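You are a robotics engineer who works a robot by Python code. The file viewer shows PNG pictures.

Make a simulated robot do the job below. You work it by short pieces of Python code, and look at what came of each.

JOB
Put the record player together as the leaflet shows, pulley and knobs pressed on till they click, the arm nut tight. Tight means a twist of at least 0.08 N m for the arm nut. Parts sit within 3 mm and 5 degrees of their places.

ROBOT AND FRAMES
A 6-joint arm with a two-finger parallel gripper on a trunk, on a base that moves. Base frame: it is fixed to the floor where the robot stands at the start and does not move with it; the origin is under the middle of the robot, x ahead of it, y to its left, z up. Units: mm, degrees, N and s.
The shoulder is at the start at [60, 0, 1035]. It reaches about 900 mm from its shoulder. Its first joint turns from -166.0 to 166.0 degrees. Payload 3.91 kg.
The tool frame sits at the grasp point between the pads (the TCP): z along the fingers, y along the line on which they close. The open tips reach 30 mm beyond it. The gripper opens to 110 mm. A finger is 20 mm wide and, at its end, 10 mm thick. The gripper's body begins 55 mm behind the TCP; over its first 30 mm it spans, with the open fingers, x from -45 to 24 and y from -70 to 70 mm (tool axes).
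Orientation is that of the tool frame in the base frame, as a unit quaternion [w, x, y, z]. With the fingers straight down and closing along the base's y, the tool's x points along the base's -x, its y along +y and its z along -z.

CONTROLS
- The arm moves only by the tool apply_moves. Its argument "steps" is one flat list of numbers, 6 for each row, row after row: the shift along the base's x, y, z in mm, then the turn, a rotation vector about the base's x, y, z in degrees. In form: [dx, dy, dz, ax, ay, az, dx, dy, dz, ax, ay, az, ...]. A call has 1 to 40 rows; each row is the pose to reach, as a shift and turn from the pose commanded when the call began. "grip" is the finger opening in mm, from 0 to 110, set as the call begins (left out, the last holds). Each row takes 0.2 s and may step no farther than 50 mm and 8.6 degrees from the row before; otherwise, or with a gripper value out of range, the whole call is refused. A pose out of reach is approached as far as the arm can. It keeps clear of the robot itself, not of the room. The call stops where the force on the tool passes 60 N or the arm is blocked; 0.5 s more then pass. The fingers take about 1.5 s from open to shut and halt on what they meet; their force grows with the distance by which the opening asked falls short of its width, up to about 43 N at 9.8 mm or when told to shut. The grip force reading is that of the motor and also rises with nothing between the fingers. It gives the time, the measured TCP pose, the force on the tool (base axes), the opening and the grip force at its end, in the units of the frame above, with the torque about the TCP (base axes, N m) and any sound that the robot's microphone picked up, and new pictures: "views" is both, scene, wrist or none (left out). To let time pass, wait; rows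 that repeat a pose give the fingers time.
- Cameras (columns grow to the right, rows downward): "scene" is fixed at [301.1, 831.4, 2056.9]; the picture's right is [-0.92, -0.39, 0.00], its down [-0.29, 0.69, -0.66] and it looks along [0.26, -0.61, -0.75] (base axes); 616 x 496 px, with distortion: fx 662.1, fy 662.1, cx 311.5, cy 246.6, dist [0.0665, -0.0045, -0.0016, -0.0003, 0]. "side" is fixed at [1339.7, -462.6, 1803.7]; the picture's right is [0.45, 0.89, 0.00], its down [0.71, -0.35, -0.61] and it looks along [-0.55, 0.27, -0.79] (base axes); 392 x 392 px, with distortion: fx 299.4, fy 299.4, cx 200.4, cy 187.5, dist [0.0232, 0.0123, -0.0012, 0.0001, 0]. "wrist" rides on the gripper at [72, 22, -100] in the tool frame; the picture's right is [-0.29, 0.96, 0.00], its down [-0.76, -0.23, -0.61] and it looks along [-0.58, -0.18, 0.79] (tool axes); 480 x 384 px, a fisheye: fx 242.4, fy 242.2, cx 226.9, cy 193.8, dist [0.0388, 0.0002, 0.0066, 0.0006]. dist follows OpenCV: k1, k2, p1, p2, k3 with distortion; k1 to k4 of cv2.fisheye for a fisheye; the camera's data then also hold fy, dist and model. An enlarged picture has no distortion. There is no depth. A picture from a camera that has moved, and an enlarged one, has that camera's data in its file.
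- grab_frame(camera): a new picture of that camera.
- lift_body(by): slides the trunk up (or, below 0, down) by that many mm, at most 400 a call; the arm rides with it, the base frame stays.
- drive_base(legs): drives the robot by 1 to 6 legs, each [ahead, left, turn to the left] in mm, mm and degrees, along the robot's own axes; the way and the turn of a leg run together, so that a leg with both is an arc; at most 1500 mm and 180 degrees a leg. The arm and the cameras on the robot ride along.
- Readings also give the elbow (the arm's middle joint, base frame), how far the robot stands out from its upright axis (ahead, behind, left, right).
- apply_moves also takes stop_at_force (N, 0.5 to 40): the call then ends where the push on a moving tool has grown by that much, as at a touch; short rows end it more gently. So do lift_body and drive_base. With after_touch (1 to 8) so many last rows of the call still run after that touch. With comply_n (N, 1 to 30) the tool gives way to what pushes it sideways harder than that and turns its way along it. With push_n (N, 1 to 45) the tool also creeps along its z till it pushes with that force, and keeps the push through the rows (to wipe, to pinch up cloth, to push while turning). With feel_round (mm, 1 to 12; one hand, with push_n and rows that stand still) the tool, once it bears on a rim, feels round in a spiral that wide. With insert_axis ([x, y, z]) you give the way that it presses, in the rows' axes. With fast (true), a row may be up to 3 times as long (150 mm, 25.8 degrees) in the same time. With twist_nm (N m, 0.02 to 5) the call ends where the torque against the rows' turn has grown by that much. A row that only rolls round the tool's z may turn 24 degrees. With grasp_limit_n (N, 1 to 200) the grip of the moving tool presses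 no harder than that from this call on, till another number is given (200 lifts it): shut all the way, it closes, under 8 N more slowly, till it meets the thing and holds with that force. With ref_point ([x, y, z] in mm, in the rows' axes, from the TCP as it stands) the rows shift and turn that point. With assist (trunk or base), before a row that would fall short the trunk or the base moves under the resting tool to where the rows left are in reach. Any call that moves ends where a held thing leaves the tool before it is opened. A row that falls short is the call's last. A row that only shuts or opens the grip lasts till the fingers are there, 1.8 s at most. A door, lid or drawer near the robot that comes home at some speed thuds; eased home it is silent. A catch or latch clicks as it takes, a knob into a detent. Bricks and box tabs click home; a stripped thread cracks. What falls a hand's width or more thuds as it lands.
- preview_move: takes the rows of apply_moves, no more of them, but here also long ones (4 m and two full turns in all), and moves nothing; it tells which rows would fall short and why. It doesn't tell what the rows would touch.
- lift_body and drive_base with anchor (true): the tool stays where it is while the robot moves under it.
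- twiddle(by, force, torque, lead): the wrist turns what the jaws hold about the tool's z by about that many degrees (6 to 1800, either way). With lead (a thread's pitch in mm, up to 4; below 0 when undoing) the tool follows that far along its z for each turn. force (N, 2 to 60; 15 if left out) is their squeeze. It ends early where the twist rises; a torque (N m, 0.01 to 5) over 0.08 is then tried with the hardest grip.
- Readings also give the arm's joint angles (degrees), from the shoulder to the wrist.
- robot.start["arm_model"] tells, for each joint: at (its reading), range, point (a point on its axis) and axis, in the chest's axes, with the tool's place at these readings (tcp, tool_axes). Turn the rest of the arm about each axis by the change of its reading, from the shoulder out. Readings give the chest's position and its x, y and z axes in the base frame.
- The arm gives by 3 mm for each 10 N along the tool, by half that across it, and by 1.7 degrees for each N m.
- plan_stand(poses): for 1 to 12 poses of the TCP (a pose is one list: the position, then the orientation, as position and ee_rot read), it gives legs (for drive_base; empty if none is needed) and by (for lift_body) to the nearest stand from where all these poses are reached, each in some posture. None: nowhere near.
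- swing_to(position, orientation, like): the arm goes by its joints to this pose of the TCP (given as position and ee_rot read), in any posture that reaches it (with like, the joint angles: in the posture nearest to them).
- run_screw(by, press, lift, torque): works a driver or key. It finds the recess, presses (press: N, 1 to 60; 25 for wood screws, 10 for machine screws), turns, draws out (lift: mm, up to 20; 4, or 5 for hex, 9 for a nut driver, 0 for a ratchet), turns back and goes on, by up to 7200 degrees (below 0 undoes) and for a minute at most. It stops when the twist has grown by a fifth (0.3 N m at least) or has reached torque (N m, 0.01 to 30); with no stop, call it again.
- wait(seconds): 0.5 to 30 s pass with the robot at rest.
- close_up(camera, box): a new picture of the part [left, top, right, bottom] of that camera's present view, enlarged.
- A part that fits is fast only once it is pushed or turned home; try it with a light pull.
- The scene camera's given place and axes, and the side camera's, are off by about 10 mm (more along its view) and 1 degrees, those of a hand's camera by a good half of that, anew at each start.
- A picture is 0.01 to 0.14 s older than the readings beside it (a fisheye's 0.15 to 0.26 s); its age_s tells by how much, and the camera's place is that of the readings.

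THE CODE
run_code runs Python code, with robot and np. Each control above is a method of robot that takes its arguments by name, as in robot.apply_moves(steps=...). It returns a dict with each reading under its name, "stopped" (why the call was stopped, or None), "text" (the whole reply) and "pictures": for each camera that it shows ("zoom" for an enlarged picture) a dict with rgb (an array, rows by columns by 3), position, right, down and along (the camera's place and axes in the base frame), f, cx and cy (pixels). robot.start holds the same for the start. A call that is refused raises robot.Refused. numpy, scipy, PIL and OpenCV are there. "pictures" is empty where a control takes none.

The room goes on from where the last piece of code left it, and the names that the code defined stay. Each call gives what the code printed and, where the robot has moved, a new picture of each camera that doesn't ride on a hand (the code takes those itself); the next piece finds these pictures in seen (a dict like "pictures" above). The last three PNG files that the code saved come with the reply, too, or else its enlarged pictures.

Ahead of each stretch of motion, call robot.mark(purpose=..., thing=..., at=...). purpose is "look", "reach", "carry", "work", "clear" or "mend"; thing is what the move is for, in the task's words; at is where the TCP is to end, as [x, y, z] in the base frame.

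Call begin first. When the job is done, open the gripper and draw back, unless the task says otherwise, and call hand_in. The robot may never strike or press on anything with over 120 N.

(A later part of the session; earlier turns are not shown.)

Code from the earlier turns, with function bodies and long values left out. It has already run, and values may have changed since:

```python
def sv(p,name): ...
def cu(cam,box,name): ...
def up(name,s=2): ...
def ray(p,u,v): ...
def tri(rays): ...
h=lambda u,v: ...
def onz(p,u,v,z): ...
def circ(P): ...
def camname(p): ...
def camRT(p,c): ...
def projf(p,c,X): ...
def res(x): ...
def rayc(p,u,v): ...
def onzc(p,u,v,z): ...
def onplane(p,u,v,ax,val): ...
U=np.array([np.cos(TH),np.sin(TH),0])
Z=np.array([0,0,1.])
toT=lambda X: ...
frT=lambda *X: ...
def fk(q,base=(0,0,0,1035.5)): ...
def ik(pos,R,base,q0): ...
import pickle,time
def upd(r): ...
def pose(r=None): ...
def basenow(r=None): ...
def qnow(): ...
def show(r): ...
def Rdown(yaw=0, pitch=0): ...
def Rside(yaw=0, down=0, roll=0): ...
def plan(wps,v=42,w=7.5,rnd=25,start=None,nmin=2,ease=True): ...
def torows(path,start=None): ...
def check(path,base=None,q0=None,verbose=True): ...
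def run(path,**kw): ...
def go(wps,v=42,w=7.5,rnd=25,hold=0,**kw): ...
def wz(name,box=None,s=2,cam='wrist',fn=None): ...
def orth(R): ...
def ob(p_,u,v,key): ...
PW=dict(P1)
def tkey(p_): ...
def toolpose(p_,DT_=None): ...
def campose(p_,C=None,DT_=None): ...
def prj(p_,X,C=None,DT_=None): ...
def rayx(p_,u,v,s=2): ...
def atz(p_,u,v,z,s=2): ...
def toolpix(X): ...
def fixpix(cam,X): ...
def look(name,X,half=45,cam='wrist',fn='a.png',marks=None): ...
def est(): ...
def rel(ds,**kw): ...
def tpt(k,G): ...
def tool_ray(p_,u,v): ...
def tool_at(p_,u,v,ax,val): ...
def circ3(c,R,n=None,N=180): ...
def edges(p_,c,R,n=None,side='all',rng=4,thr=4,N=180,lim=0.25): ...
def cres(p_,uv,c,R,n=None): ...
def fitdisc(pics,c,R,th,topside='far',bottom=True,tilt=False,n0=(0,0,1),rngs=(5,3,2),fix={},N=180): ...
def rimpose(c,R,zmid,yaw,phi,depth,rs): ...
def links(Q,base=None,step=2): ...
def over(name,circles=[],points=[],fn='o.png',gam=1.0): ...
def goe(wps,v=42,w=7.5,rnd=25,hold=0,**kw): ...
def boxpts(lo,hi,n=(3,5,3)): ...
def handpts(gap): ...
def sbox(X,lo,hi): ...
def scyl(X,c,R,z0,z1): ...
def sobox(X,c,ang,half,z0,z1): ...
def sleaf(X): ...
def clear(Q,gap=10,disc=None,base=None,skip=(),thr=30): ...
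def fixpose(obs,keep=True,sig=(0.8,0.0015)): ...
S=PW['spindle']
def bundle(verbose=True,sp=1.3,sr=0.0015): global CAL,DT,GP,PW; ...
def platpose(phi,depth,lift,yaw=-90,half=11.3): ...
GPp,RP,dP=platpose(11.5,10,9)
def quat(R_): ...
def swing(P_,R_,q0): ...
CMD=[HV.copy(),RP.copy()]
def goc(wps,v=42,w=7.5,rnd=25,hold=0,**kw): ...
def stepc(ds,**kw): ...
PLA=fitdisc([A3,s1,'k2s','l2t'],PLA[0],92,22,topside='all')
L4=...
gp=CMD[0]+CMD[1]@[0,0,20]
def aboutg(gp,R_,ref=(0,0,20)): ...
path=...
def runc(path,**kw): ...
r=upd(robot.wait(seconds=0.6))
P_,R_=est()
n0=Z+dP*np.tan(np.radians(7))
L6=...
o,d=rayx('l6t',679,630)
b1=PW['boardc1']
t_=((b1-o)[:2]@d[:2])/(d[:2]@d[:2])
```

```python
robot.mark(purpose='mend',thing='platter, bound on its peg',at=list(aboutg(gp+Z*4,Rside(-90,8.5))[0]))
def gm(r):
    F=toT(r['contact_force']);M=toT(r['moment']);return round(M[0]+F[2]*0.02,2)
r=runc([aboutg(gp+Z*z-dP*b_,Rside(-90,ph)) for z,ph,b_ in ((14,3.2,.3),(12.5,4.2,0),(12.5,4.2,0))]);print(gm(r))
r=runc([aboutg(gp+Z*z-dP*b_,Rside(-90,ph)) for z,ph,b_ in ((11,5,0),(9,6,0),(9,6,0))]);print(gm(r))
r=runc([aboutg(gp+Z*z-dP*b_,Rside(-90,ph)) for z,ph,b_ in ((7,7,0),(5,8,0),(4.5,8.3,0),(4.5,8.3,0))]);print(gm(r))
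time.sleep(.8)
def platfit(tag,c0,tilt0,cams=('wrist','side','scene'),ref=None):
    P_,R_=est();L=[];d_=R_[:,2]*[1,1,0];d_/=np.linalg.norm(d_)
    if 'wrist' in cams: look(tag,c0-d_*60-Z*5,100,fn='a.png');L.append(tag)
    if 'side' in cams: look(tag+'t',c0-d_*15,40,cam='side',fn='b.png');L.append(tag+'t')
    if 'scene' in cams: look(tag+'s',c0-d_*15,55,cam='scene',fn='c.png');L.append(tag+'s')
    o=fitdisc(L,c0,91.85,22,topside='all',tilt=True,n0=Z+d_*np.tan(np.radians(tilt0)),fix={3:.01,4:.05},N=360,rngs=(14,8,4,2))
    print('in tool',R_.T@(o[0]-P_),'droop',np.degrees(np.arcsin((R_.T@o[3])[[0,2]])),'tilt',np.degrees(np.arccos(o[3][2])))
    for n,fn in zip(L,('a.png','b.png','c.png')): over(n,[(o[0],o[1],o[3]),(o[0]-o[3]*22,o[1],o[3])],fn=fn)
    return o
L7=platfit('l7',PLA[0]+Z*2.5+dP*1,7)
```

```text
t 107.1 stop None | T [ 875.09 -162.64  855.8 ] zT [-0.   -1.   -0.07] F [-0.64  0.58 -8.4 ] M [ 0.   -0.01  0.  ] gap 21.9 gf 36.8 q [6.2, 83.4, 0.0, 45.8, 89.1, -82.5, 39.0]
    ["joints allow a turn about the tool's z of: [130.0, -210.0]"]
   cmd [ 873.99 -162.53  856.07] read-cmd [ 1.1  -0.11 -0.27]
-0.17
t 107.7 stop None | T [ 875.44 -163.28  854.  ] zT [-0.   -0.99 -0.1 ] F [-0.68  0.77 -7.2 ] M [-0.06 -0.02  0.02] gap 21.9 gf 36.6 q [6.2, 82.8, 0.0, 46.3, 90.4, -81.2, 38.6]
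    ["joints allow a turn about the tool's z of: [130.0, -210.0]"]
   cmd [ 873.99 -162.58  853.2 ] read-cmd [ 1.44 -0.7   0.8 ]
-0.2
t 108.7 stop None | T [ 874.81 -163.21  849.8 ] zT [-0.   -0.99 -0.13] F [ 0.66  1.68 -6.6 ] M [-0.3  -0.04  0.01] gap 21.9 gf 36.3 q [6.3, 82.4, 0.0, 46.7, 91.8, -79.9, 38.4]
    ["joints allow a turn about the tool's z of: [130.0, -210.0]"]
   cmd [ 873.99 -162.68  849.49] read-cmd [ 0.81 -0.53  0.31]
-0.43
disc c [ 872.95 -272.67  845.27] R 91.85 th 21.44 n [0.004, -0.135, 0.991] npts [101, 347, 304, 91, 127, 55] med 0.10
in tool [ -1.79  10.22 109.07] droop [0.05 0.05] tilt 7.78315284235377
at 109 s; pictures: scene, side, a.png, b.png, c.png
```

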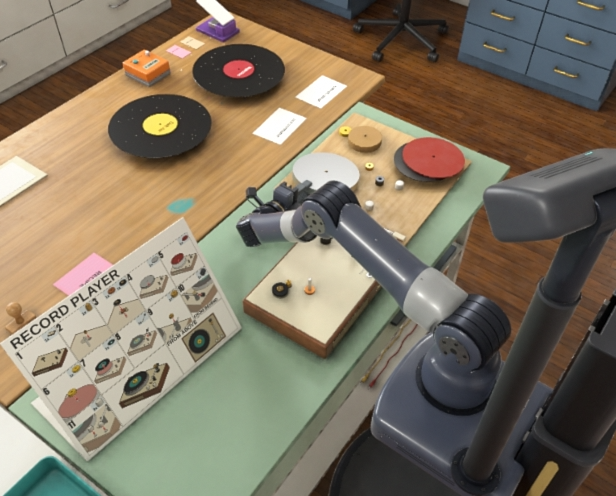

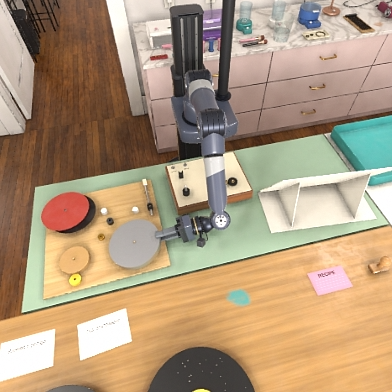

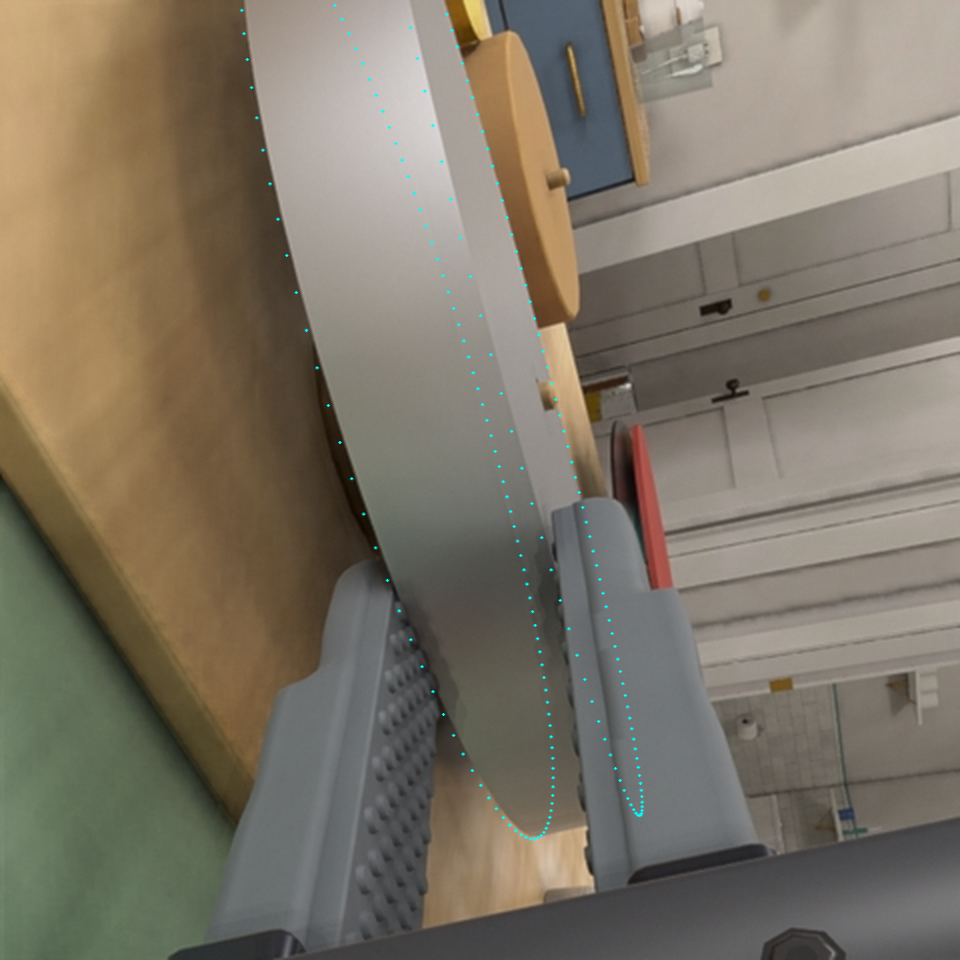

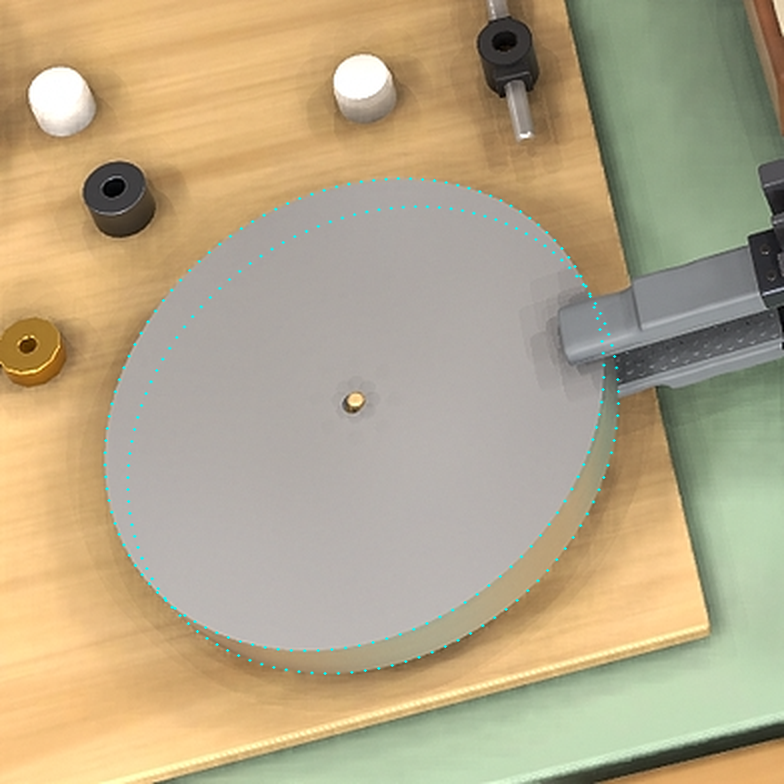

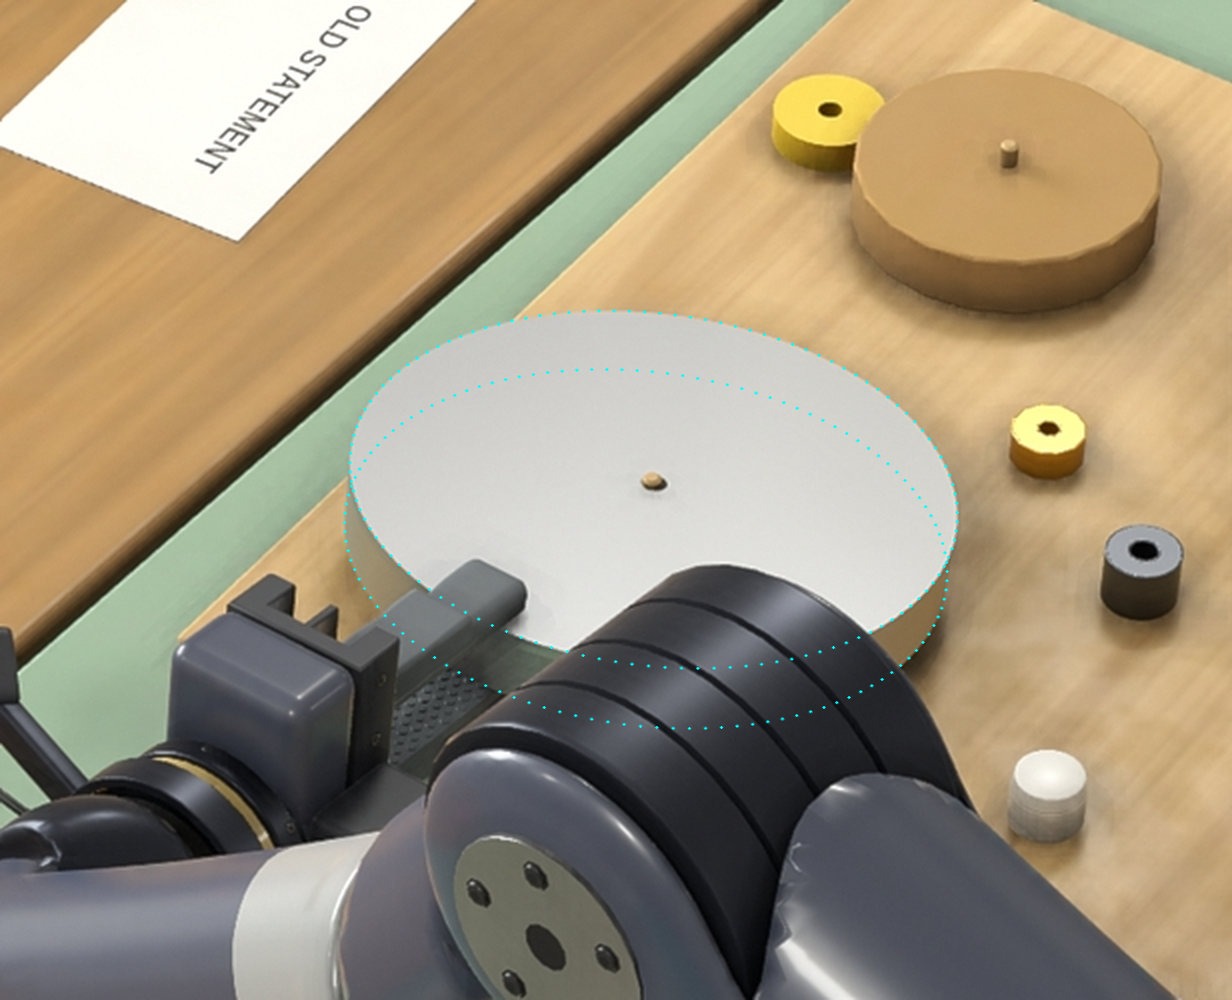

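```python
r=runc([aboutg(gp+Z*z,Rside(-90,ph)) for z,ph in ((3.6,7.7),(3.0,7.0),(2.8,6.5),(2.8,6.5),(2.8,6.5))],grip=0);print(gm(r))
```

```text
t 109.7 stop None | T [ 874.67 -162.12  848.8 ] zT [ 0.   -0.99 -0.13] F [-0.85  1.55  0.5 ] M [ 0.39 -0.12  0.06] gap 21.9 gf 36.3 q [6.3, 82.7, 0.0, 46.6, 91.3, -80.1, 38.7]
    ['mean force: [-1.0, 0.84, 0.44]', "joints allow a turn about the tool's z of: [130.0, -210.0]"]
   cmd [ 873.99 -162.6   847.17] read-cmd [0.68 0.48 1.63]
0.4
at 110 s; pictures: scene, side
```

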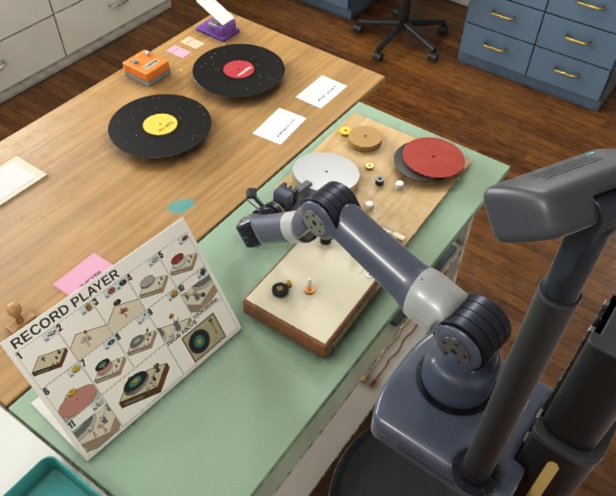

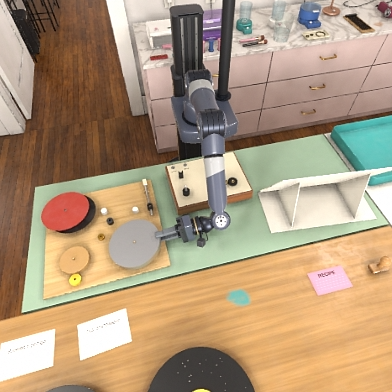

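```python
r=runc([aboutg(gp+Z*z,Rside(-90,ph)) for z,ph in ((4,5.9),(5.5,5.1),(7,4.3),(7,4.3),(7,4.3))]);print(gm(r))
time.sleep(.6)
L8=platfit('l8',PLA[0]+Z*7,5,cams=('wrist','side'))
```

```text
t 110.8 stop None | T [ 873.74 -163.04  848.6 ] zT [ 0.   -0.99 -0.1 ] F [-0.95  0.61 -4.9 ] M [ 0.94 -0.02 -0.02] gap 21.9 gf 36.4 q [6.2, 83.0, 0.0, 46.4, 90.5, -81.1, 39.1]
    ['mean force: [-0.13, 2.53, -3.83]', "joints allow a turn about the tool's z of: [130.0, -210.0]"]
   cmd [ 873.99 -162.53  850.61] read-cmd [-0.25 -0.51 -2.01]
0.84
disc c [ 871.8  -272.18  846.1 ] R 91.77 th 21.99 n [0.001, -0.129, 0.992] npts [171, 346, 93, 127] med 0.08
in tool [ -2.06   8.81 108.81] droop [0.   1.46] tilt 7.403667855646346
at 111 s; pictures: scene, side, a.png, b.png
```

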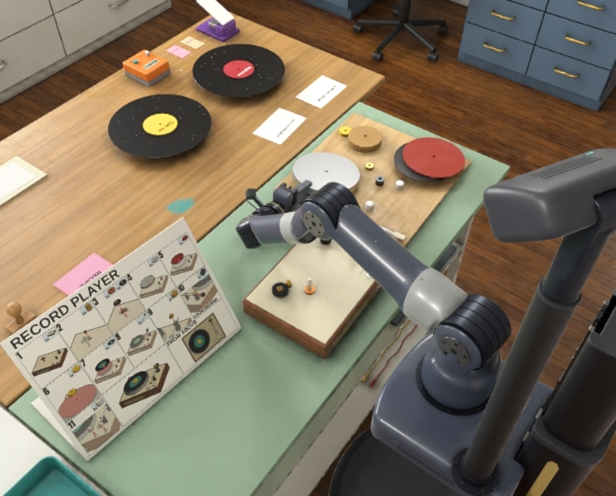

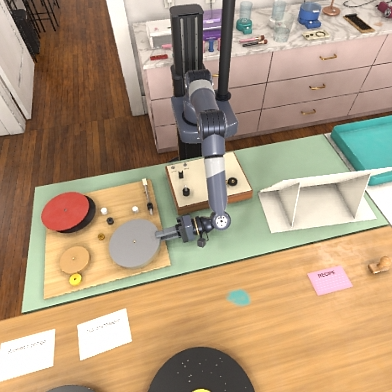

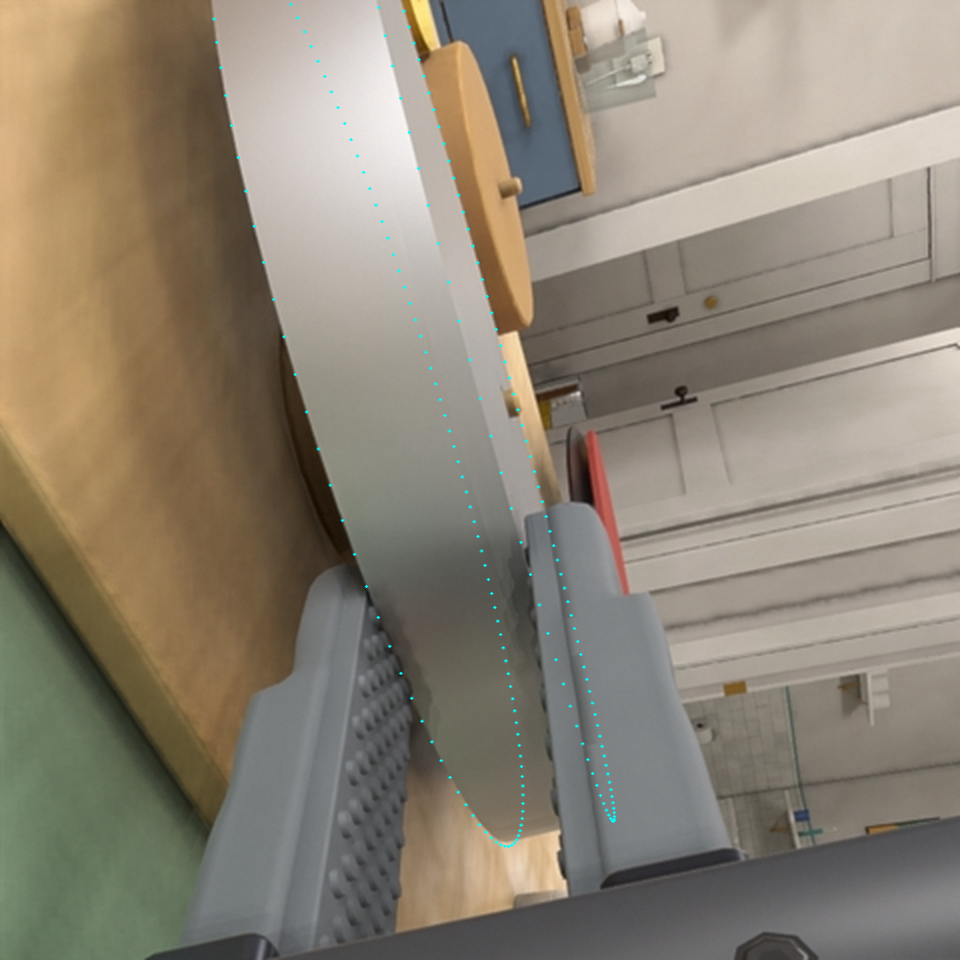

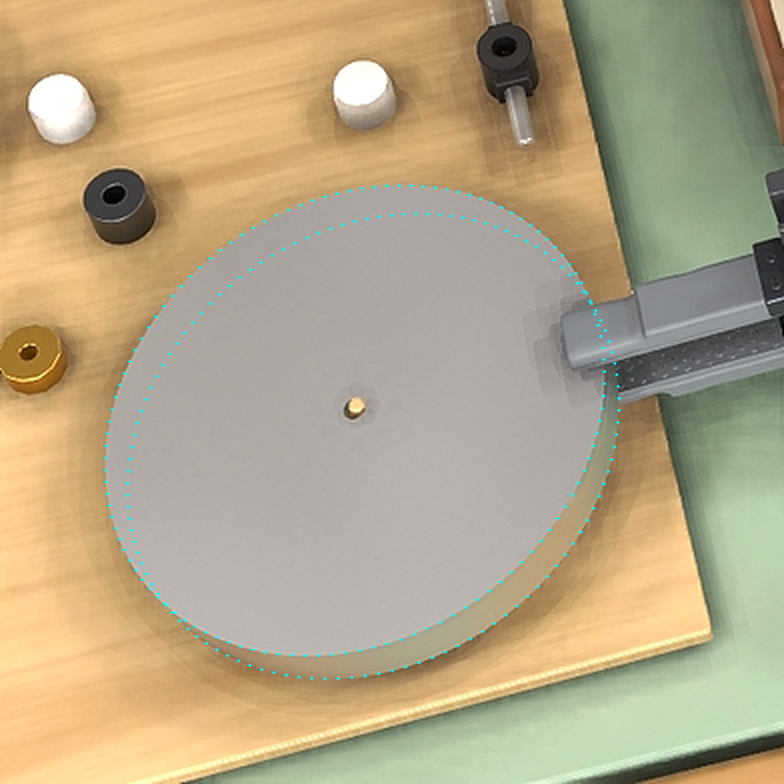

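```python
def boardchk(tag):
    p_=look(tag,frT(850,-260,815),45,cam='side',fn='b.png')
    over(tag,points=[PW[k] for k in ('boardc1','plapeg','nut','cw','knobB','armhub')],fn='b.png')
r=runc([aboutg(gp+Z*z,Rside(-90,ph)) for z,ph in ((8.5,4.3),(10,4.3),(10,4.3),(10,4.3),(10,4.3))]);print(gm(r))
time.sleep(.6)
L9=platfit('l9',PLA[0]+Z*5,7,cams=('wrist','side'))
boardchk('l9b')
```

```text
t 111.9 stop None | T [ 873.62 -163.88  852.3 ] zT [ 0.   -1.   -0.08] F [-0.74  0.56 -7.7 ] M [ 0.63 -0.01 -0.02] gap 21.9 gf 36.9 q [6.2, 83.4, 0.0, 46.2, 89.1, -81.8, 39.4]
    ['mean force: [0.62, 0.79, -8.15]', "joints allow a turn about the tool's z of: [130.0, -210.0]"]
   cmd [ 873.99 -162.53  853.61] read-cmd [-0.37 -1.35 -1.31]
0.47
disc c [ 872.43 -273.69  846.58] R 92.01 th 19.51 n [0.001, -0.14, 0.99] npts [73, 344, 91, 82] med 0.07
in tool [ -1.61   3.18 109.9 ] droop [-0.04  3.39] tilt 8.028645187062601
at 112 s; pictures: scene, side, a.png, b.png
```

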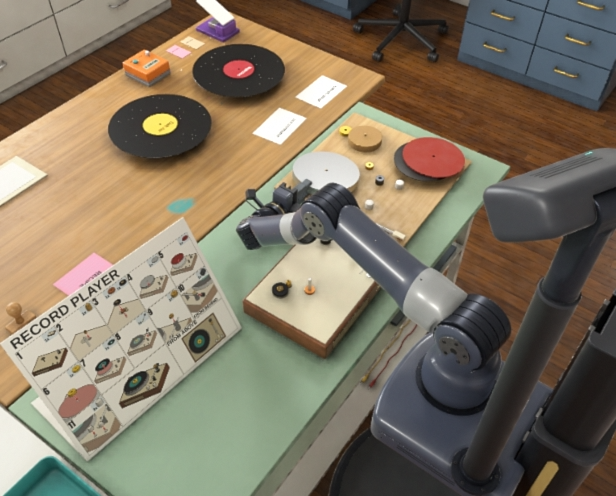

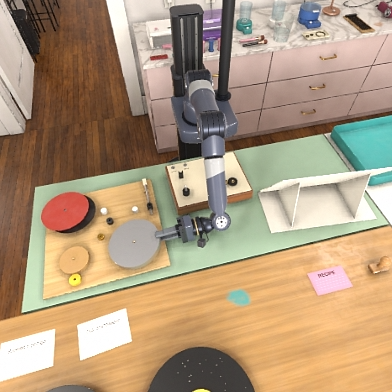

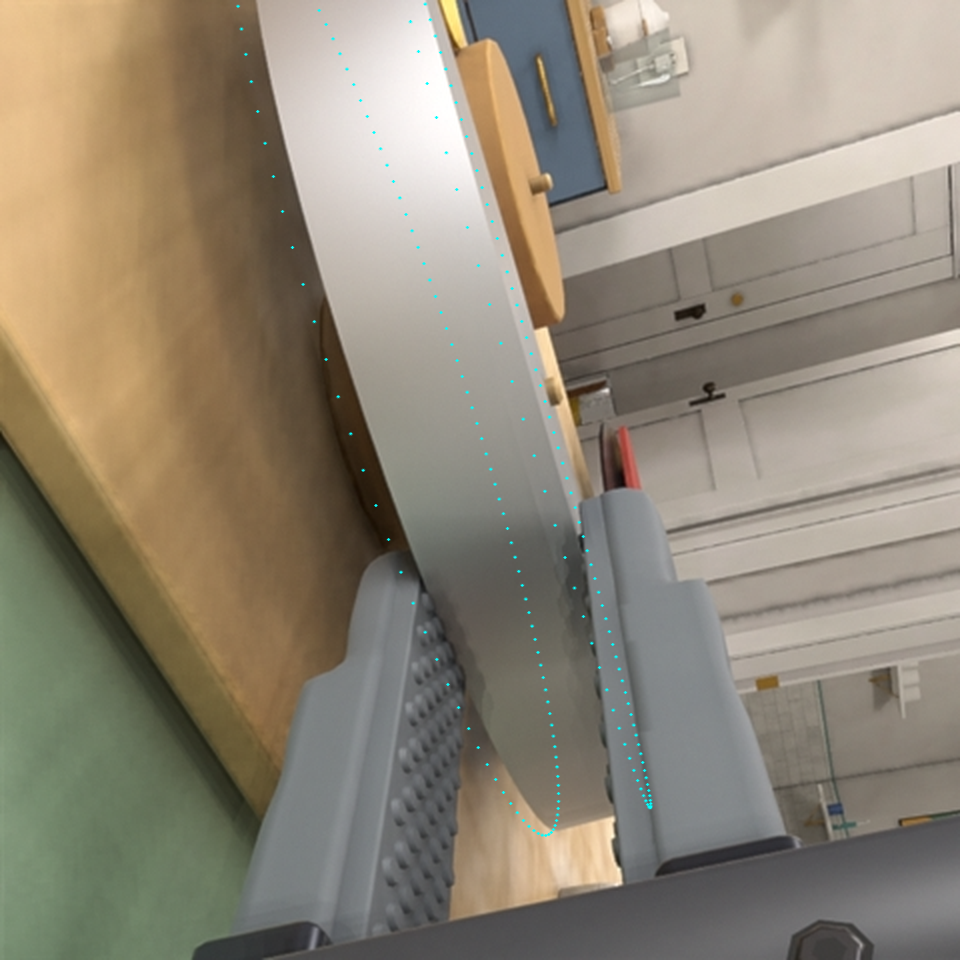

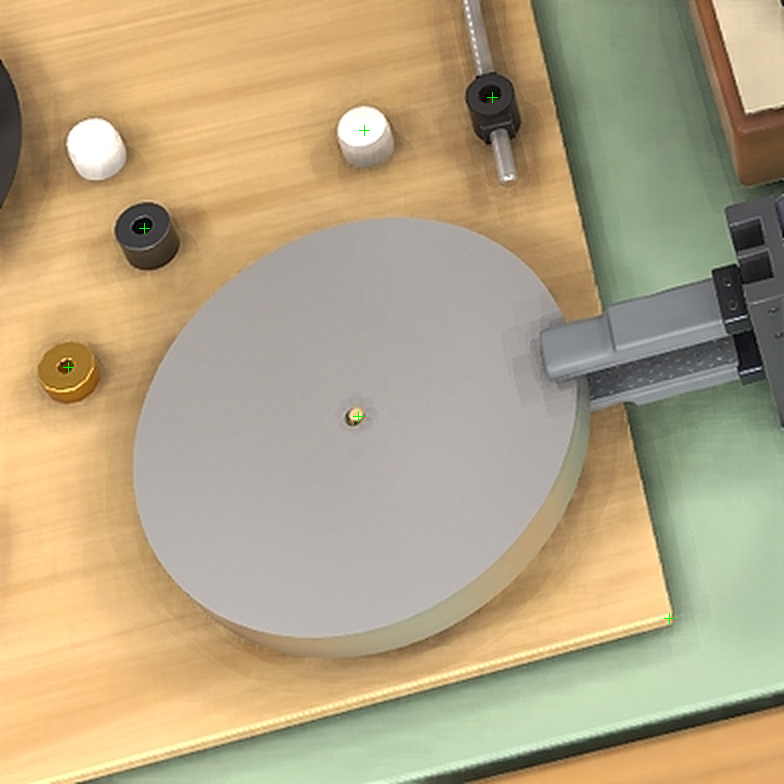

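```python
r=runc([aboutg(gp+Z*z,Rside(-90,ph)) for z,ph in ((8.5,4.8),(6,6),(4,7),(3.2,7.3))]);print(gm(r))
gp2=gp-dP*2.0
r=runc([aboutg(gp+Z*z-dP*b_,Rside(-90,ph)) for z,ph,b_ in ((3.2,7.3,0),(2.6,7.8,0.5),(1.8,8.3,1.5),(1.3,8.6,2),(1.3,8.6,2))],grip=28);print(gm(r))
time.sleep(.5)
LA=platfit('la',PLA[0]+Z*1+dP*1-U*1.3,5,cams=('wrist','side'))
look('lap',PLA[0],14,cam='side',fn='c.png');over('lap',points=[PW['plapeg']],fn='c.png')
```

```text
t 112.9 stop None | T [ 874.14 -163.46  849.6 ] zT [-0.   -0.99 -0.12] F [ 1.34 -4.72  2.4 ] M [0.32 0.08 0.07] gap 21.9 gf 36.0 q [6.4, 83.0, 0.0, 46.1, 91.0, -80.6, 38.7]
    ["joints allow a turn about the tool's z of: [130.0, -210.0]"]
   cmd [ 873.99 -162.63  847.85] read-cmd [ 0.15 -0.83  1.75]
0.37
t 115.5 stop None | T [ 874.   -161.86  847.2 ] zT [ 0.   -0.99 -0.15] F [ 0.18 -2.21  4.  ] M [0.14 0.04 0.05] gap 27.5 gf 0.1 q [6.2, 82.2, 0.0, 46.8, 92.7, -79.3, 38.3]
    ["joints allow a turn about the tool's z of: [130.0, -210.0]"]
   cmd [ 873.99 -160.7   846.4 ] read-cmd [ 0.01 -1.16  0.8 ]
0.22
disc c [ 874.37 -273.75  844.46] R 91.81 th 22.09 n [-0.001, -0.083, 0.997] npts [190, 343, 80, 128] med 0.06
in tool [  0.31  14.11 111.03] droop [-0.1 -3.9] tilt 4.743624732854899
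at 115 s; pictures: scene, side, a.png, b.png, c.png
```

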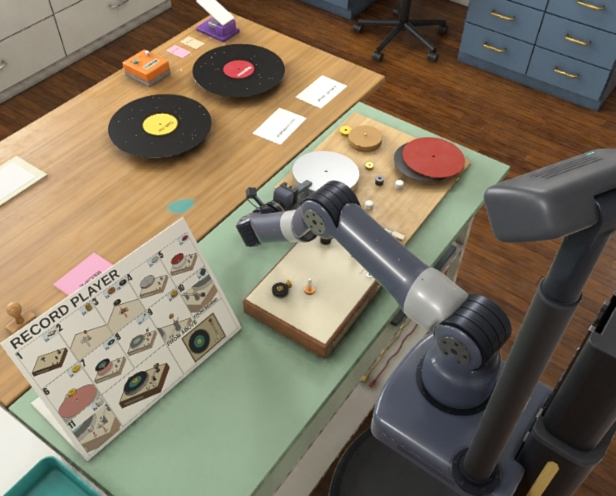

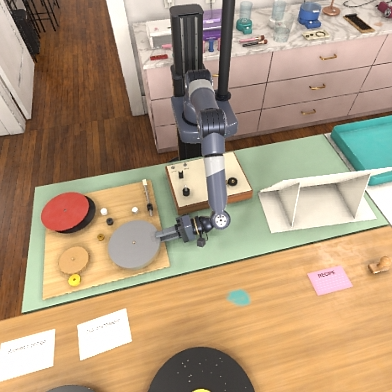

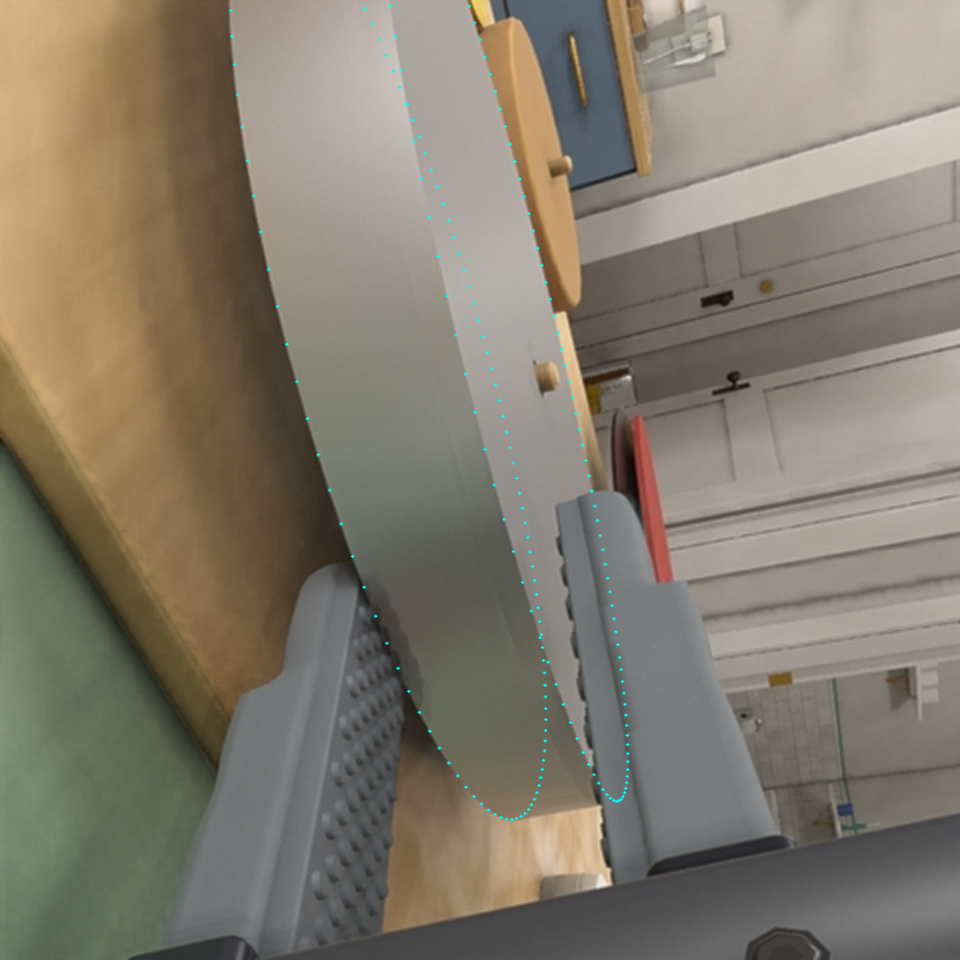

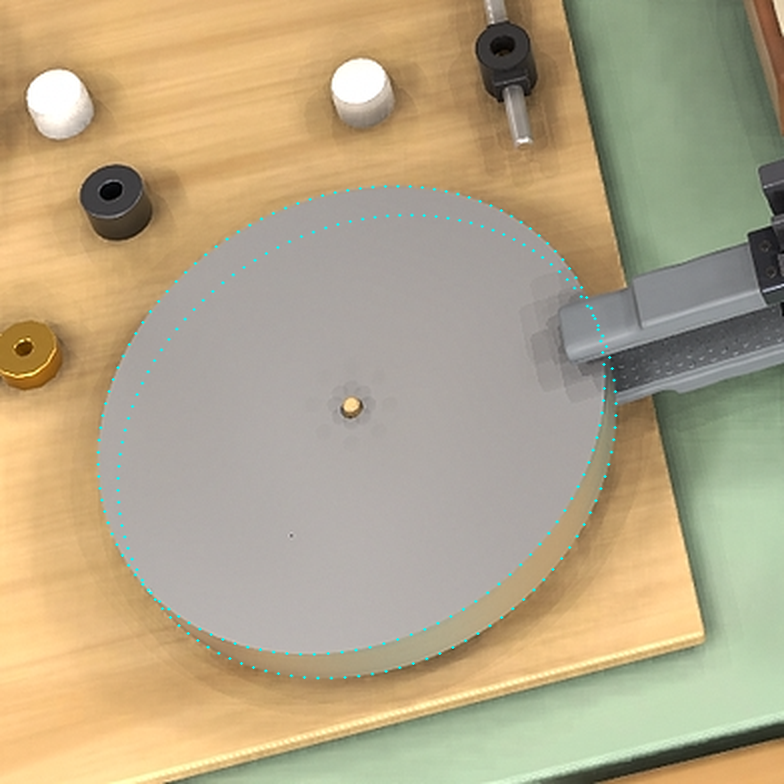

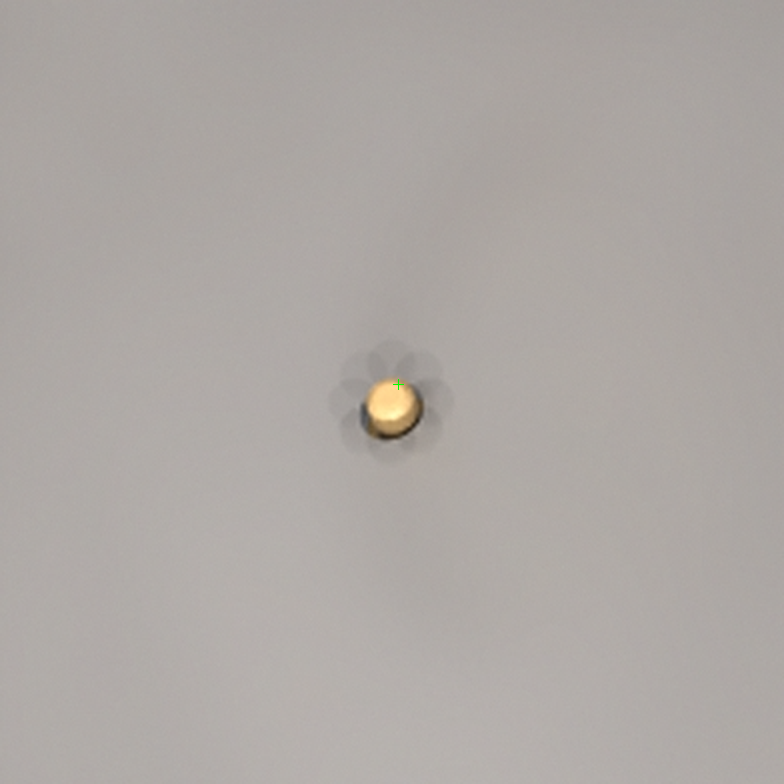

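```python
def railpose(ph,zr,b_=2.0):
    zg=zr-75*np.sin(np.radians(ph))+55*np.cos(np.radians(ph))
    return aboutg(gp*[1,1,0]+Z*zg-dP*b_,Rside(-90,ph))
def dec(r):
    F=toT(r['contact_force']);M=toT(r['moment']);print('   F',F,'M',M)
r=runc([railpose(8.6,800.3)]*2,grip=0);
r=upd(robot.wait(seconds=0.5));show(r)
r=runc([railpose(ph,zr) for ph,zr in ((8,800),(7.3,799.6),(6.6,799.3),(6,799.1),(6,799.1),(6,799.1))])
time.sleep(.5)
LB=platfit('lb',LA[0]+Z*1.5,6.8,cams=('wrist','side'))
```

```text
t 116.2 stop None | T [ 874.19 -161.81  847.  ] zT [-0.   -0.99 -0.15] F [-2.08 -2.19  4.5 ] M [0.09 0.02 0.1 ] gap 22.0 gf 42.9 q [6.3, 82.2, 0.0, 46.7, 92.8, -79.2, 38.2]
    ["joints allow a turn about the tool's z of: [130.0, -210.0]"]
   cmd [ 873.99 -160.7   846.46] read-cmd [ 0.2  -1.12  0.54]
t 116.8 stop None | T [ 874.19 -161.81  847.  ] zT [-0.   -0.99 -0.15] F [-0.08 -1.96  3.5 ] M [0.15 0.07 0.09] gap 22.0 gf 43.4 q [6.3, 82.2, 0.0, 46.7, 92.8, -79.2, 38.2]
    ['mean force: [-1.73, -2.05, 4.31]']
t 118.0 stop None | T [ 873.83 -160.15  847.7 ] zT [ 0.   -0.99 -0.13] F [-1.64 -2.81  4.  ] M [ 0.69 -0.07  0.06] gap 21.8 gf 42.7 q [6.1, 82.6, 0.0, 46.5, 91.6, -80.1, 38.5]
    ['mean force: [-1.97, -1.65, 3.23]', "joints allow a turn about the tool's z of: [130.0, -210.0]"]
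   cmd [ 873.99 -160.58  848.05] read-cmd [-0.16  0.43 -0.35]
disc c [ 873.94 -274.17  844.03] R 91.93 th 22.20 n [0.003, -0.125, 0.992] npts [150, 345, 82, 123] med 0.05
in tool [ -0.14  11.38 113.51] droop [ 0.02 -0.41] tilt 7.160701633470174
at 118 s; pictures: scene, side, a.png, b.png
```

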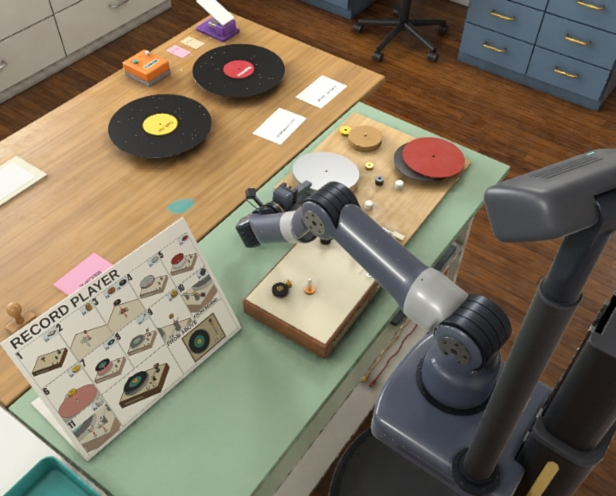

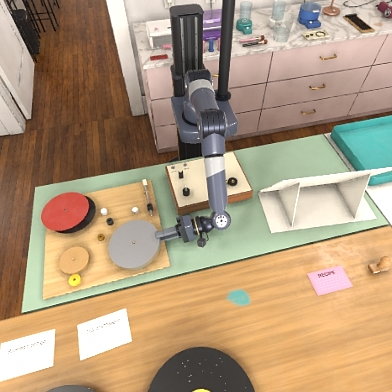

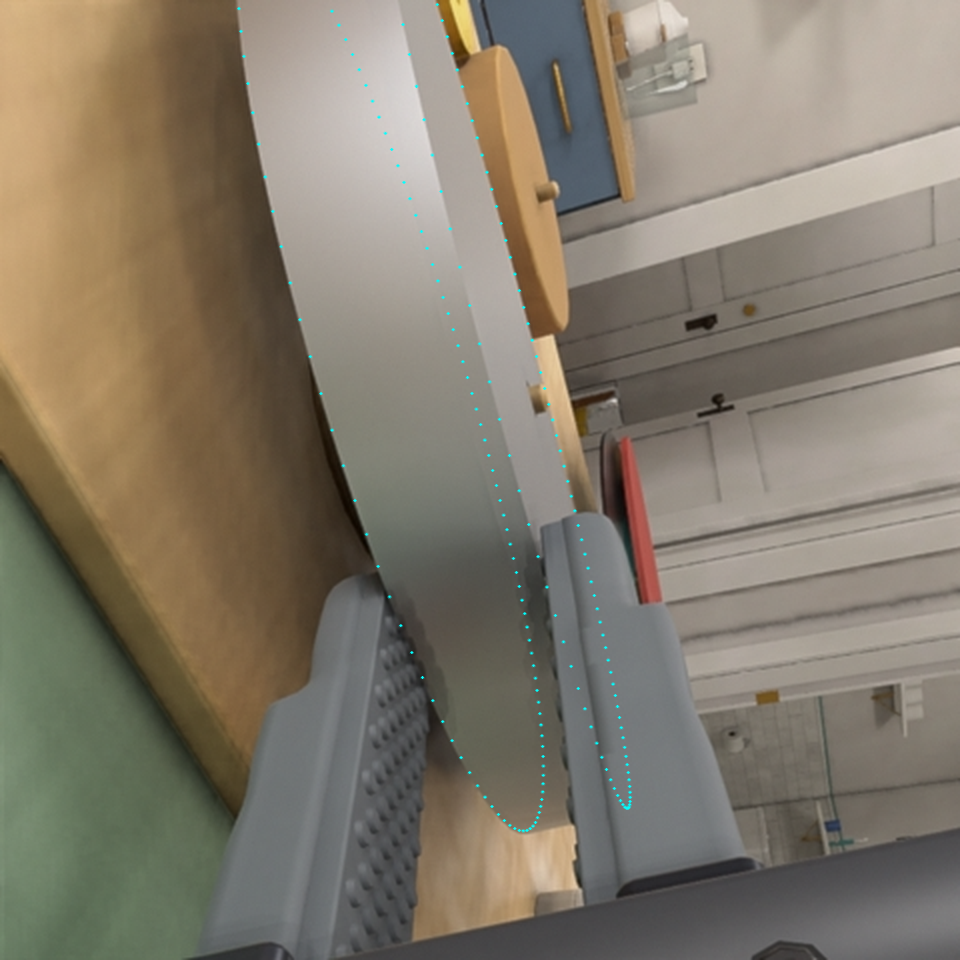

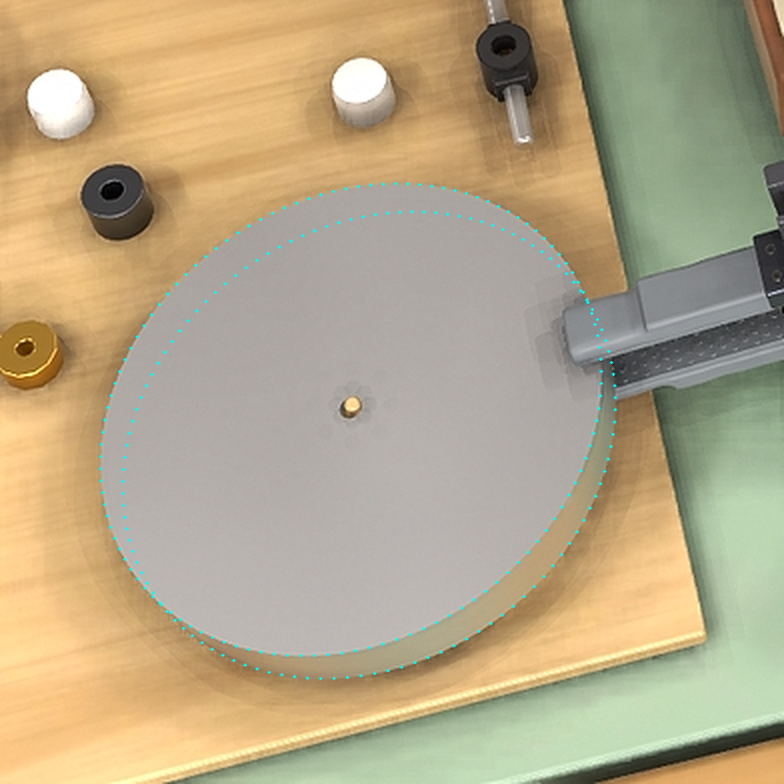

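```python
r=runc([railpose(ph,zr,b_) for ph,zr,b_ in ((5.3,799.0,2),(4.6,798.9,2),(4,798.9,2),(4,798.9,2),(4,798.9,2),(4,798.9,2))])
time.sleep(.5)
LC=platfit('lc',LB[0]+Z*2,6.5,cams=('wrist','side'))
```

```text
t 119.3 stop None | T [ 874.2  -159.05  849.7 ] zT [ 0.   -0.99 -0.11] F [2.24 1.92 1.9 ] M [ 1.37 -0.05 -0.03] gap 21.7 gf 43.2 q [6.0, 82.9, 0.0, 46.5, 90.9, -80.9, 39.0]
    ['mean force: [2.9, -0.27, 2.17]', "joints allow a turn about the tool's z of: [130.0, -210.0]"]
   cmd [ 873.99 -160.52  849.93] read-cmd [ 0.21  1.47 -0.23]
disc c [ 873.92 -273.47  846.07] R 91.78 th 22.23 n [0.0, -0.129, 0.992] npts [167, 346, 87, 125] med 0.06
in tool [ -0.55   9.06 114.12] droop [-0.02  1.08] tilt 7.4353300987106
at 119 s; pictures: scene, side, a.png, b.png
```

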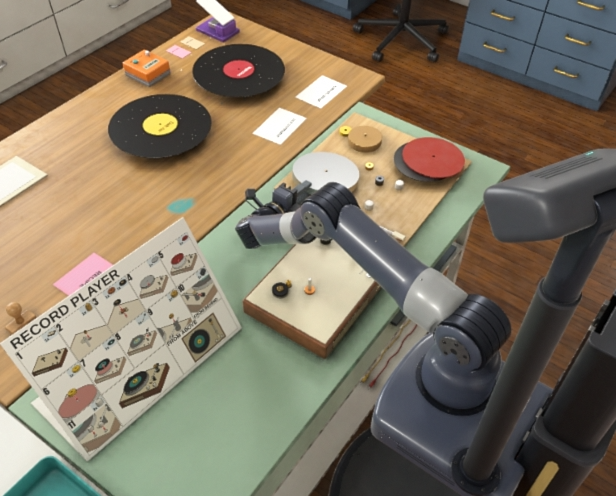

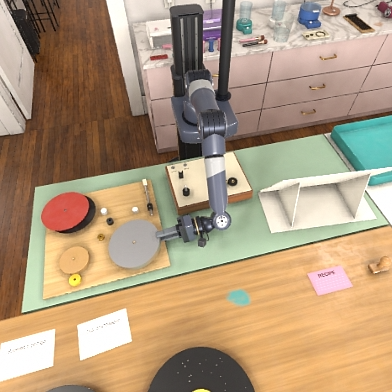

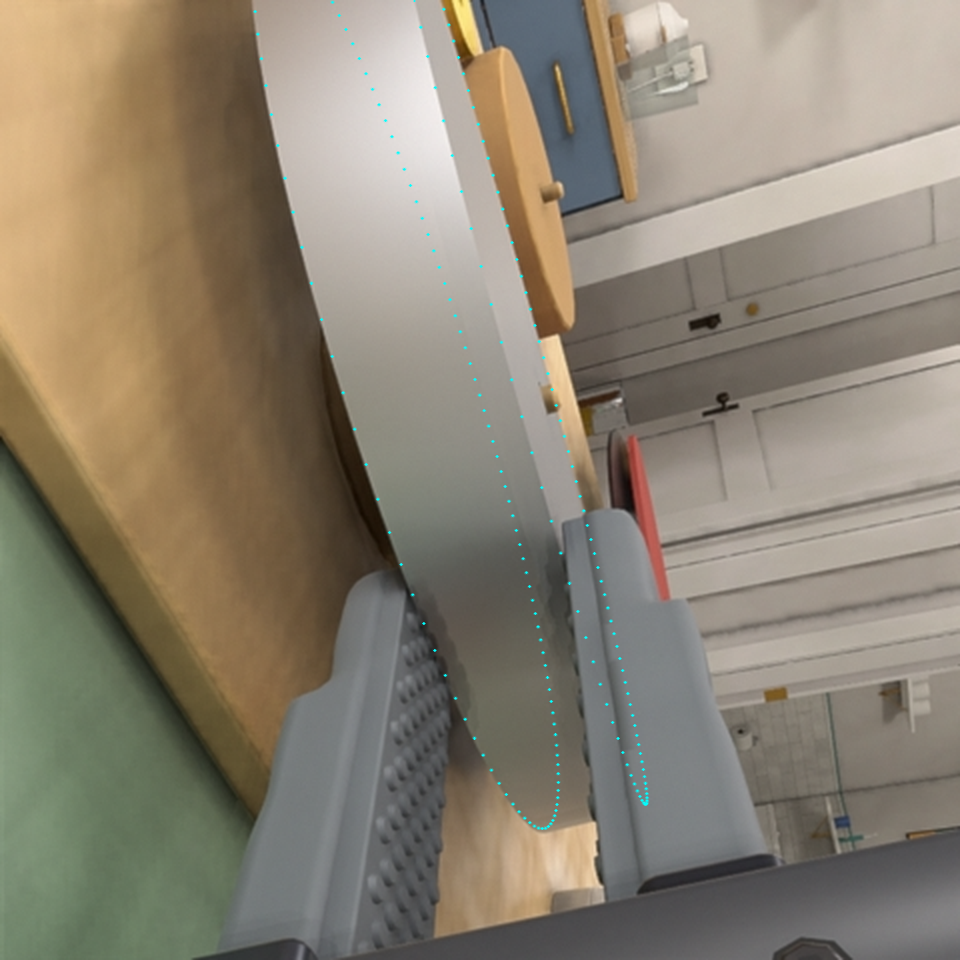

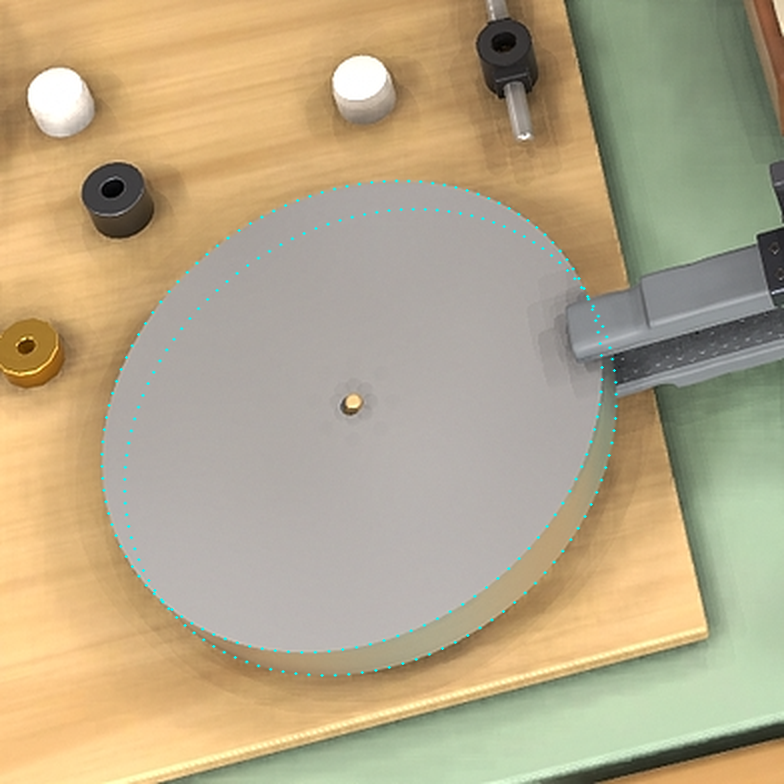

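```python
r=runc([aboutg(gp+Z*z-dP*2,Rside(-90,ph)) for z,ph in ((7.5,3.9),(9,3.7),(10.2,3.4),(11,3.2),(11,3.2),(11,3.2))]);print(gm(r))
def pegstate(tag,c0,t0=7.8):
    time.sleep(.5)
    P_,R_=est()
    look(tag+'t',c0,40,cam='side',fn='b.png');look(tag+'s',c0,55,cam='scene',fn='c.png')
    o=fitdisc([tag+'t',tag+'s'],c0,91.85,22,topside='all',tilt=True,n0=Z+(R_[:,2]*[1,1,0])*np.tan(np.radians(t0)),fix={3:.01,4:.05},N=360,rngs=(10,6,3,2))
    print('in tool',R_.T@(o[0]-P_),'droop',np.degrees(np.arcsin((R_.T@o[3])[[0,2]])),'tilt',np.degrees(np.arccos(o[3][2])),'rail',toT(P_+R_@[0,-55,-55]))
    look(tag+'p',c0,12,cam='side',fn='a.png')
    look(tag+'q',c0,14,cam='scene',fn='c.png')
    return o
LD=pegstate('ld',LC[0]+Z*3)
```

```text
t 120.6 stop None | T [ 874.21 -160.48  851.4 ] zT [ 0.   -1.   -0.08] F [-1.    1.32 -8.1 ] M [ 0.83 -0.05  0.05] gap 21.7 gf 42.9 q [5.9, 83.3, 0.0, 46.3, 89.7, -82.1, 39.4]
    ['mean force: [-0.22, 2.01, -6.87]', "joints allow a turn about the tool's z of: [130.0, -210.0]"]
   cmd [ 873.99 -160.5   854.22] read-cmd [ 0.22  0.02 -2.82]
0.67
disc c [ 873.2  -273.15  847.58] R 91.84 th 21.89 n [0.001, -0.136, 0.991] npts [346, 322, 126, 73] med 0.08
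in tool [ -1.13   5.62 112.59] droop [-0.08  3.04] tilt 7.836199043177744 rail [ 874.05 -101.07  801.19]
at 121 s; pictures: scene, side, b.png, a.png, c.png
```

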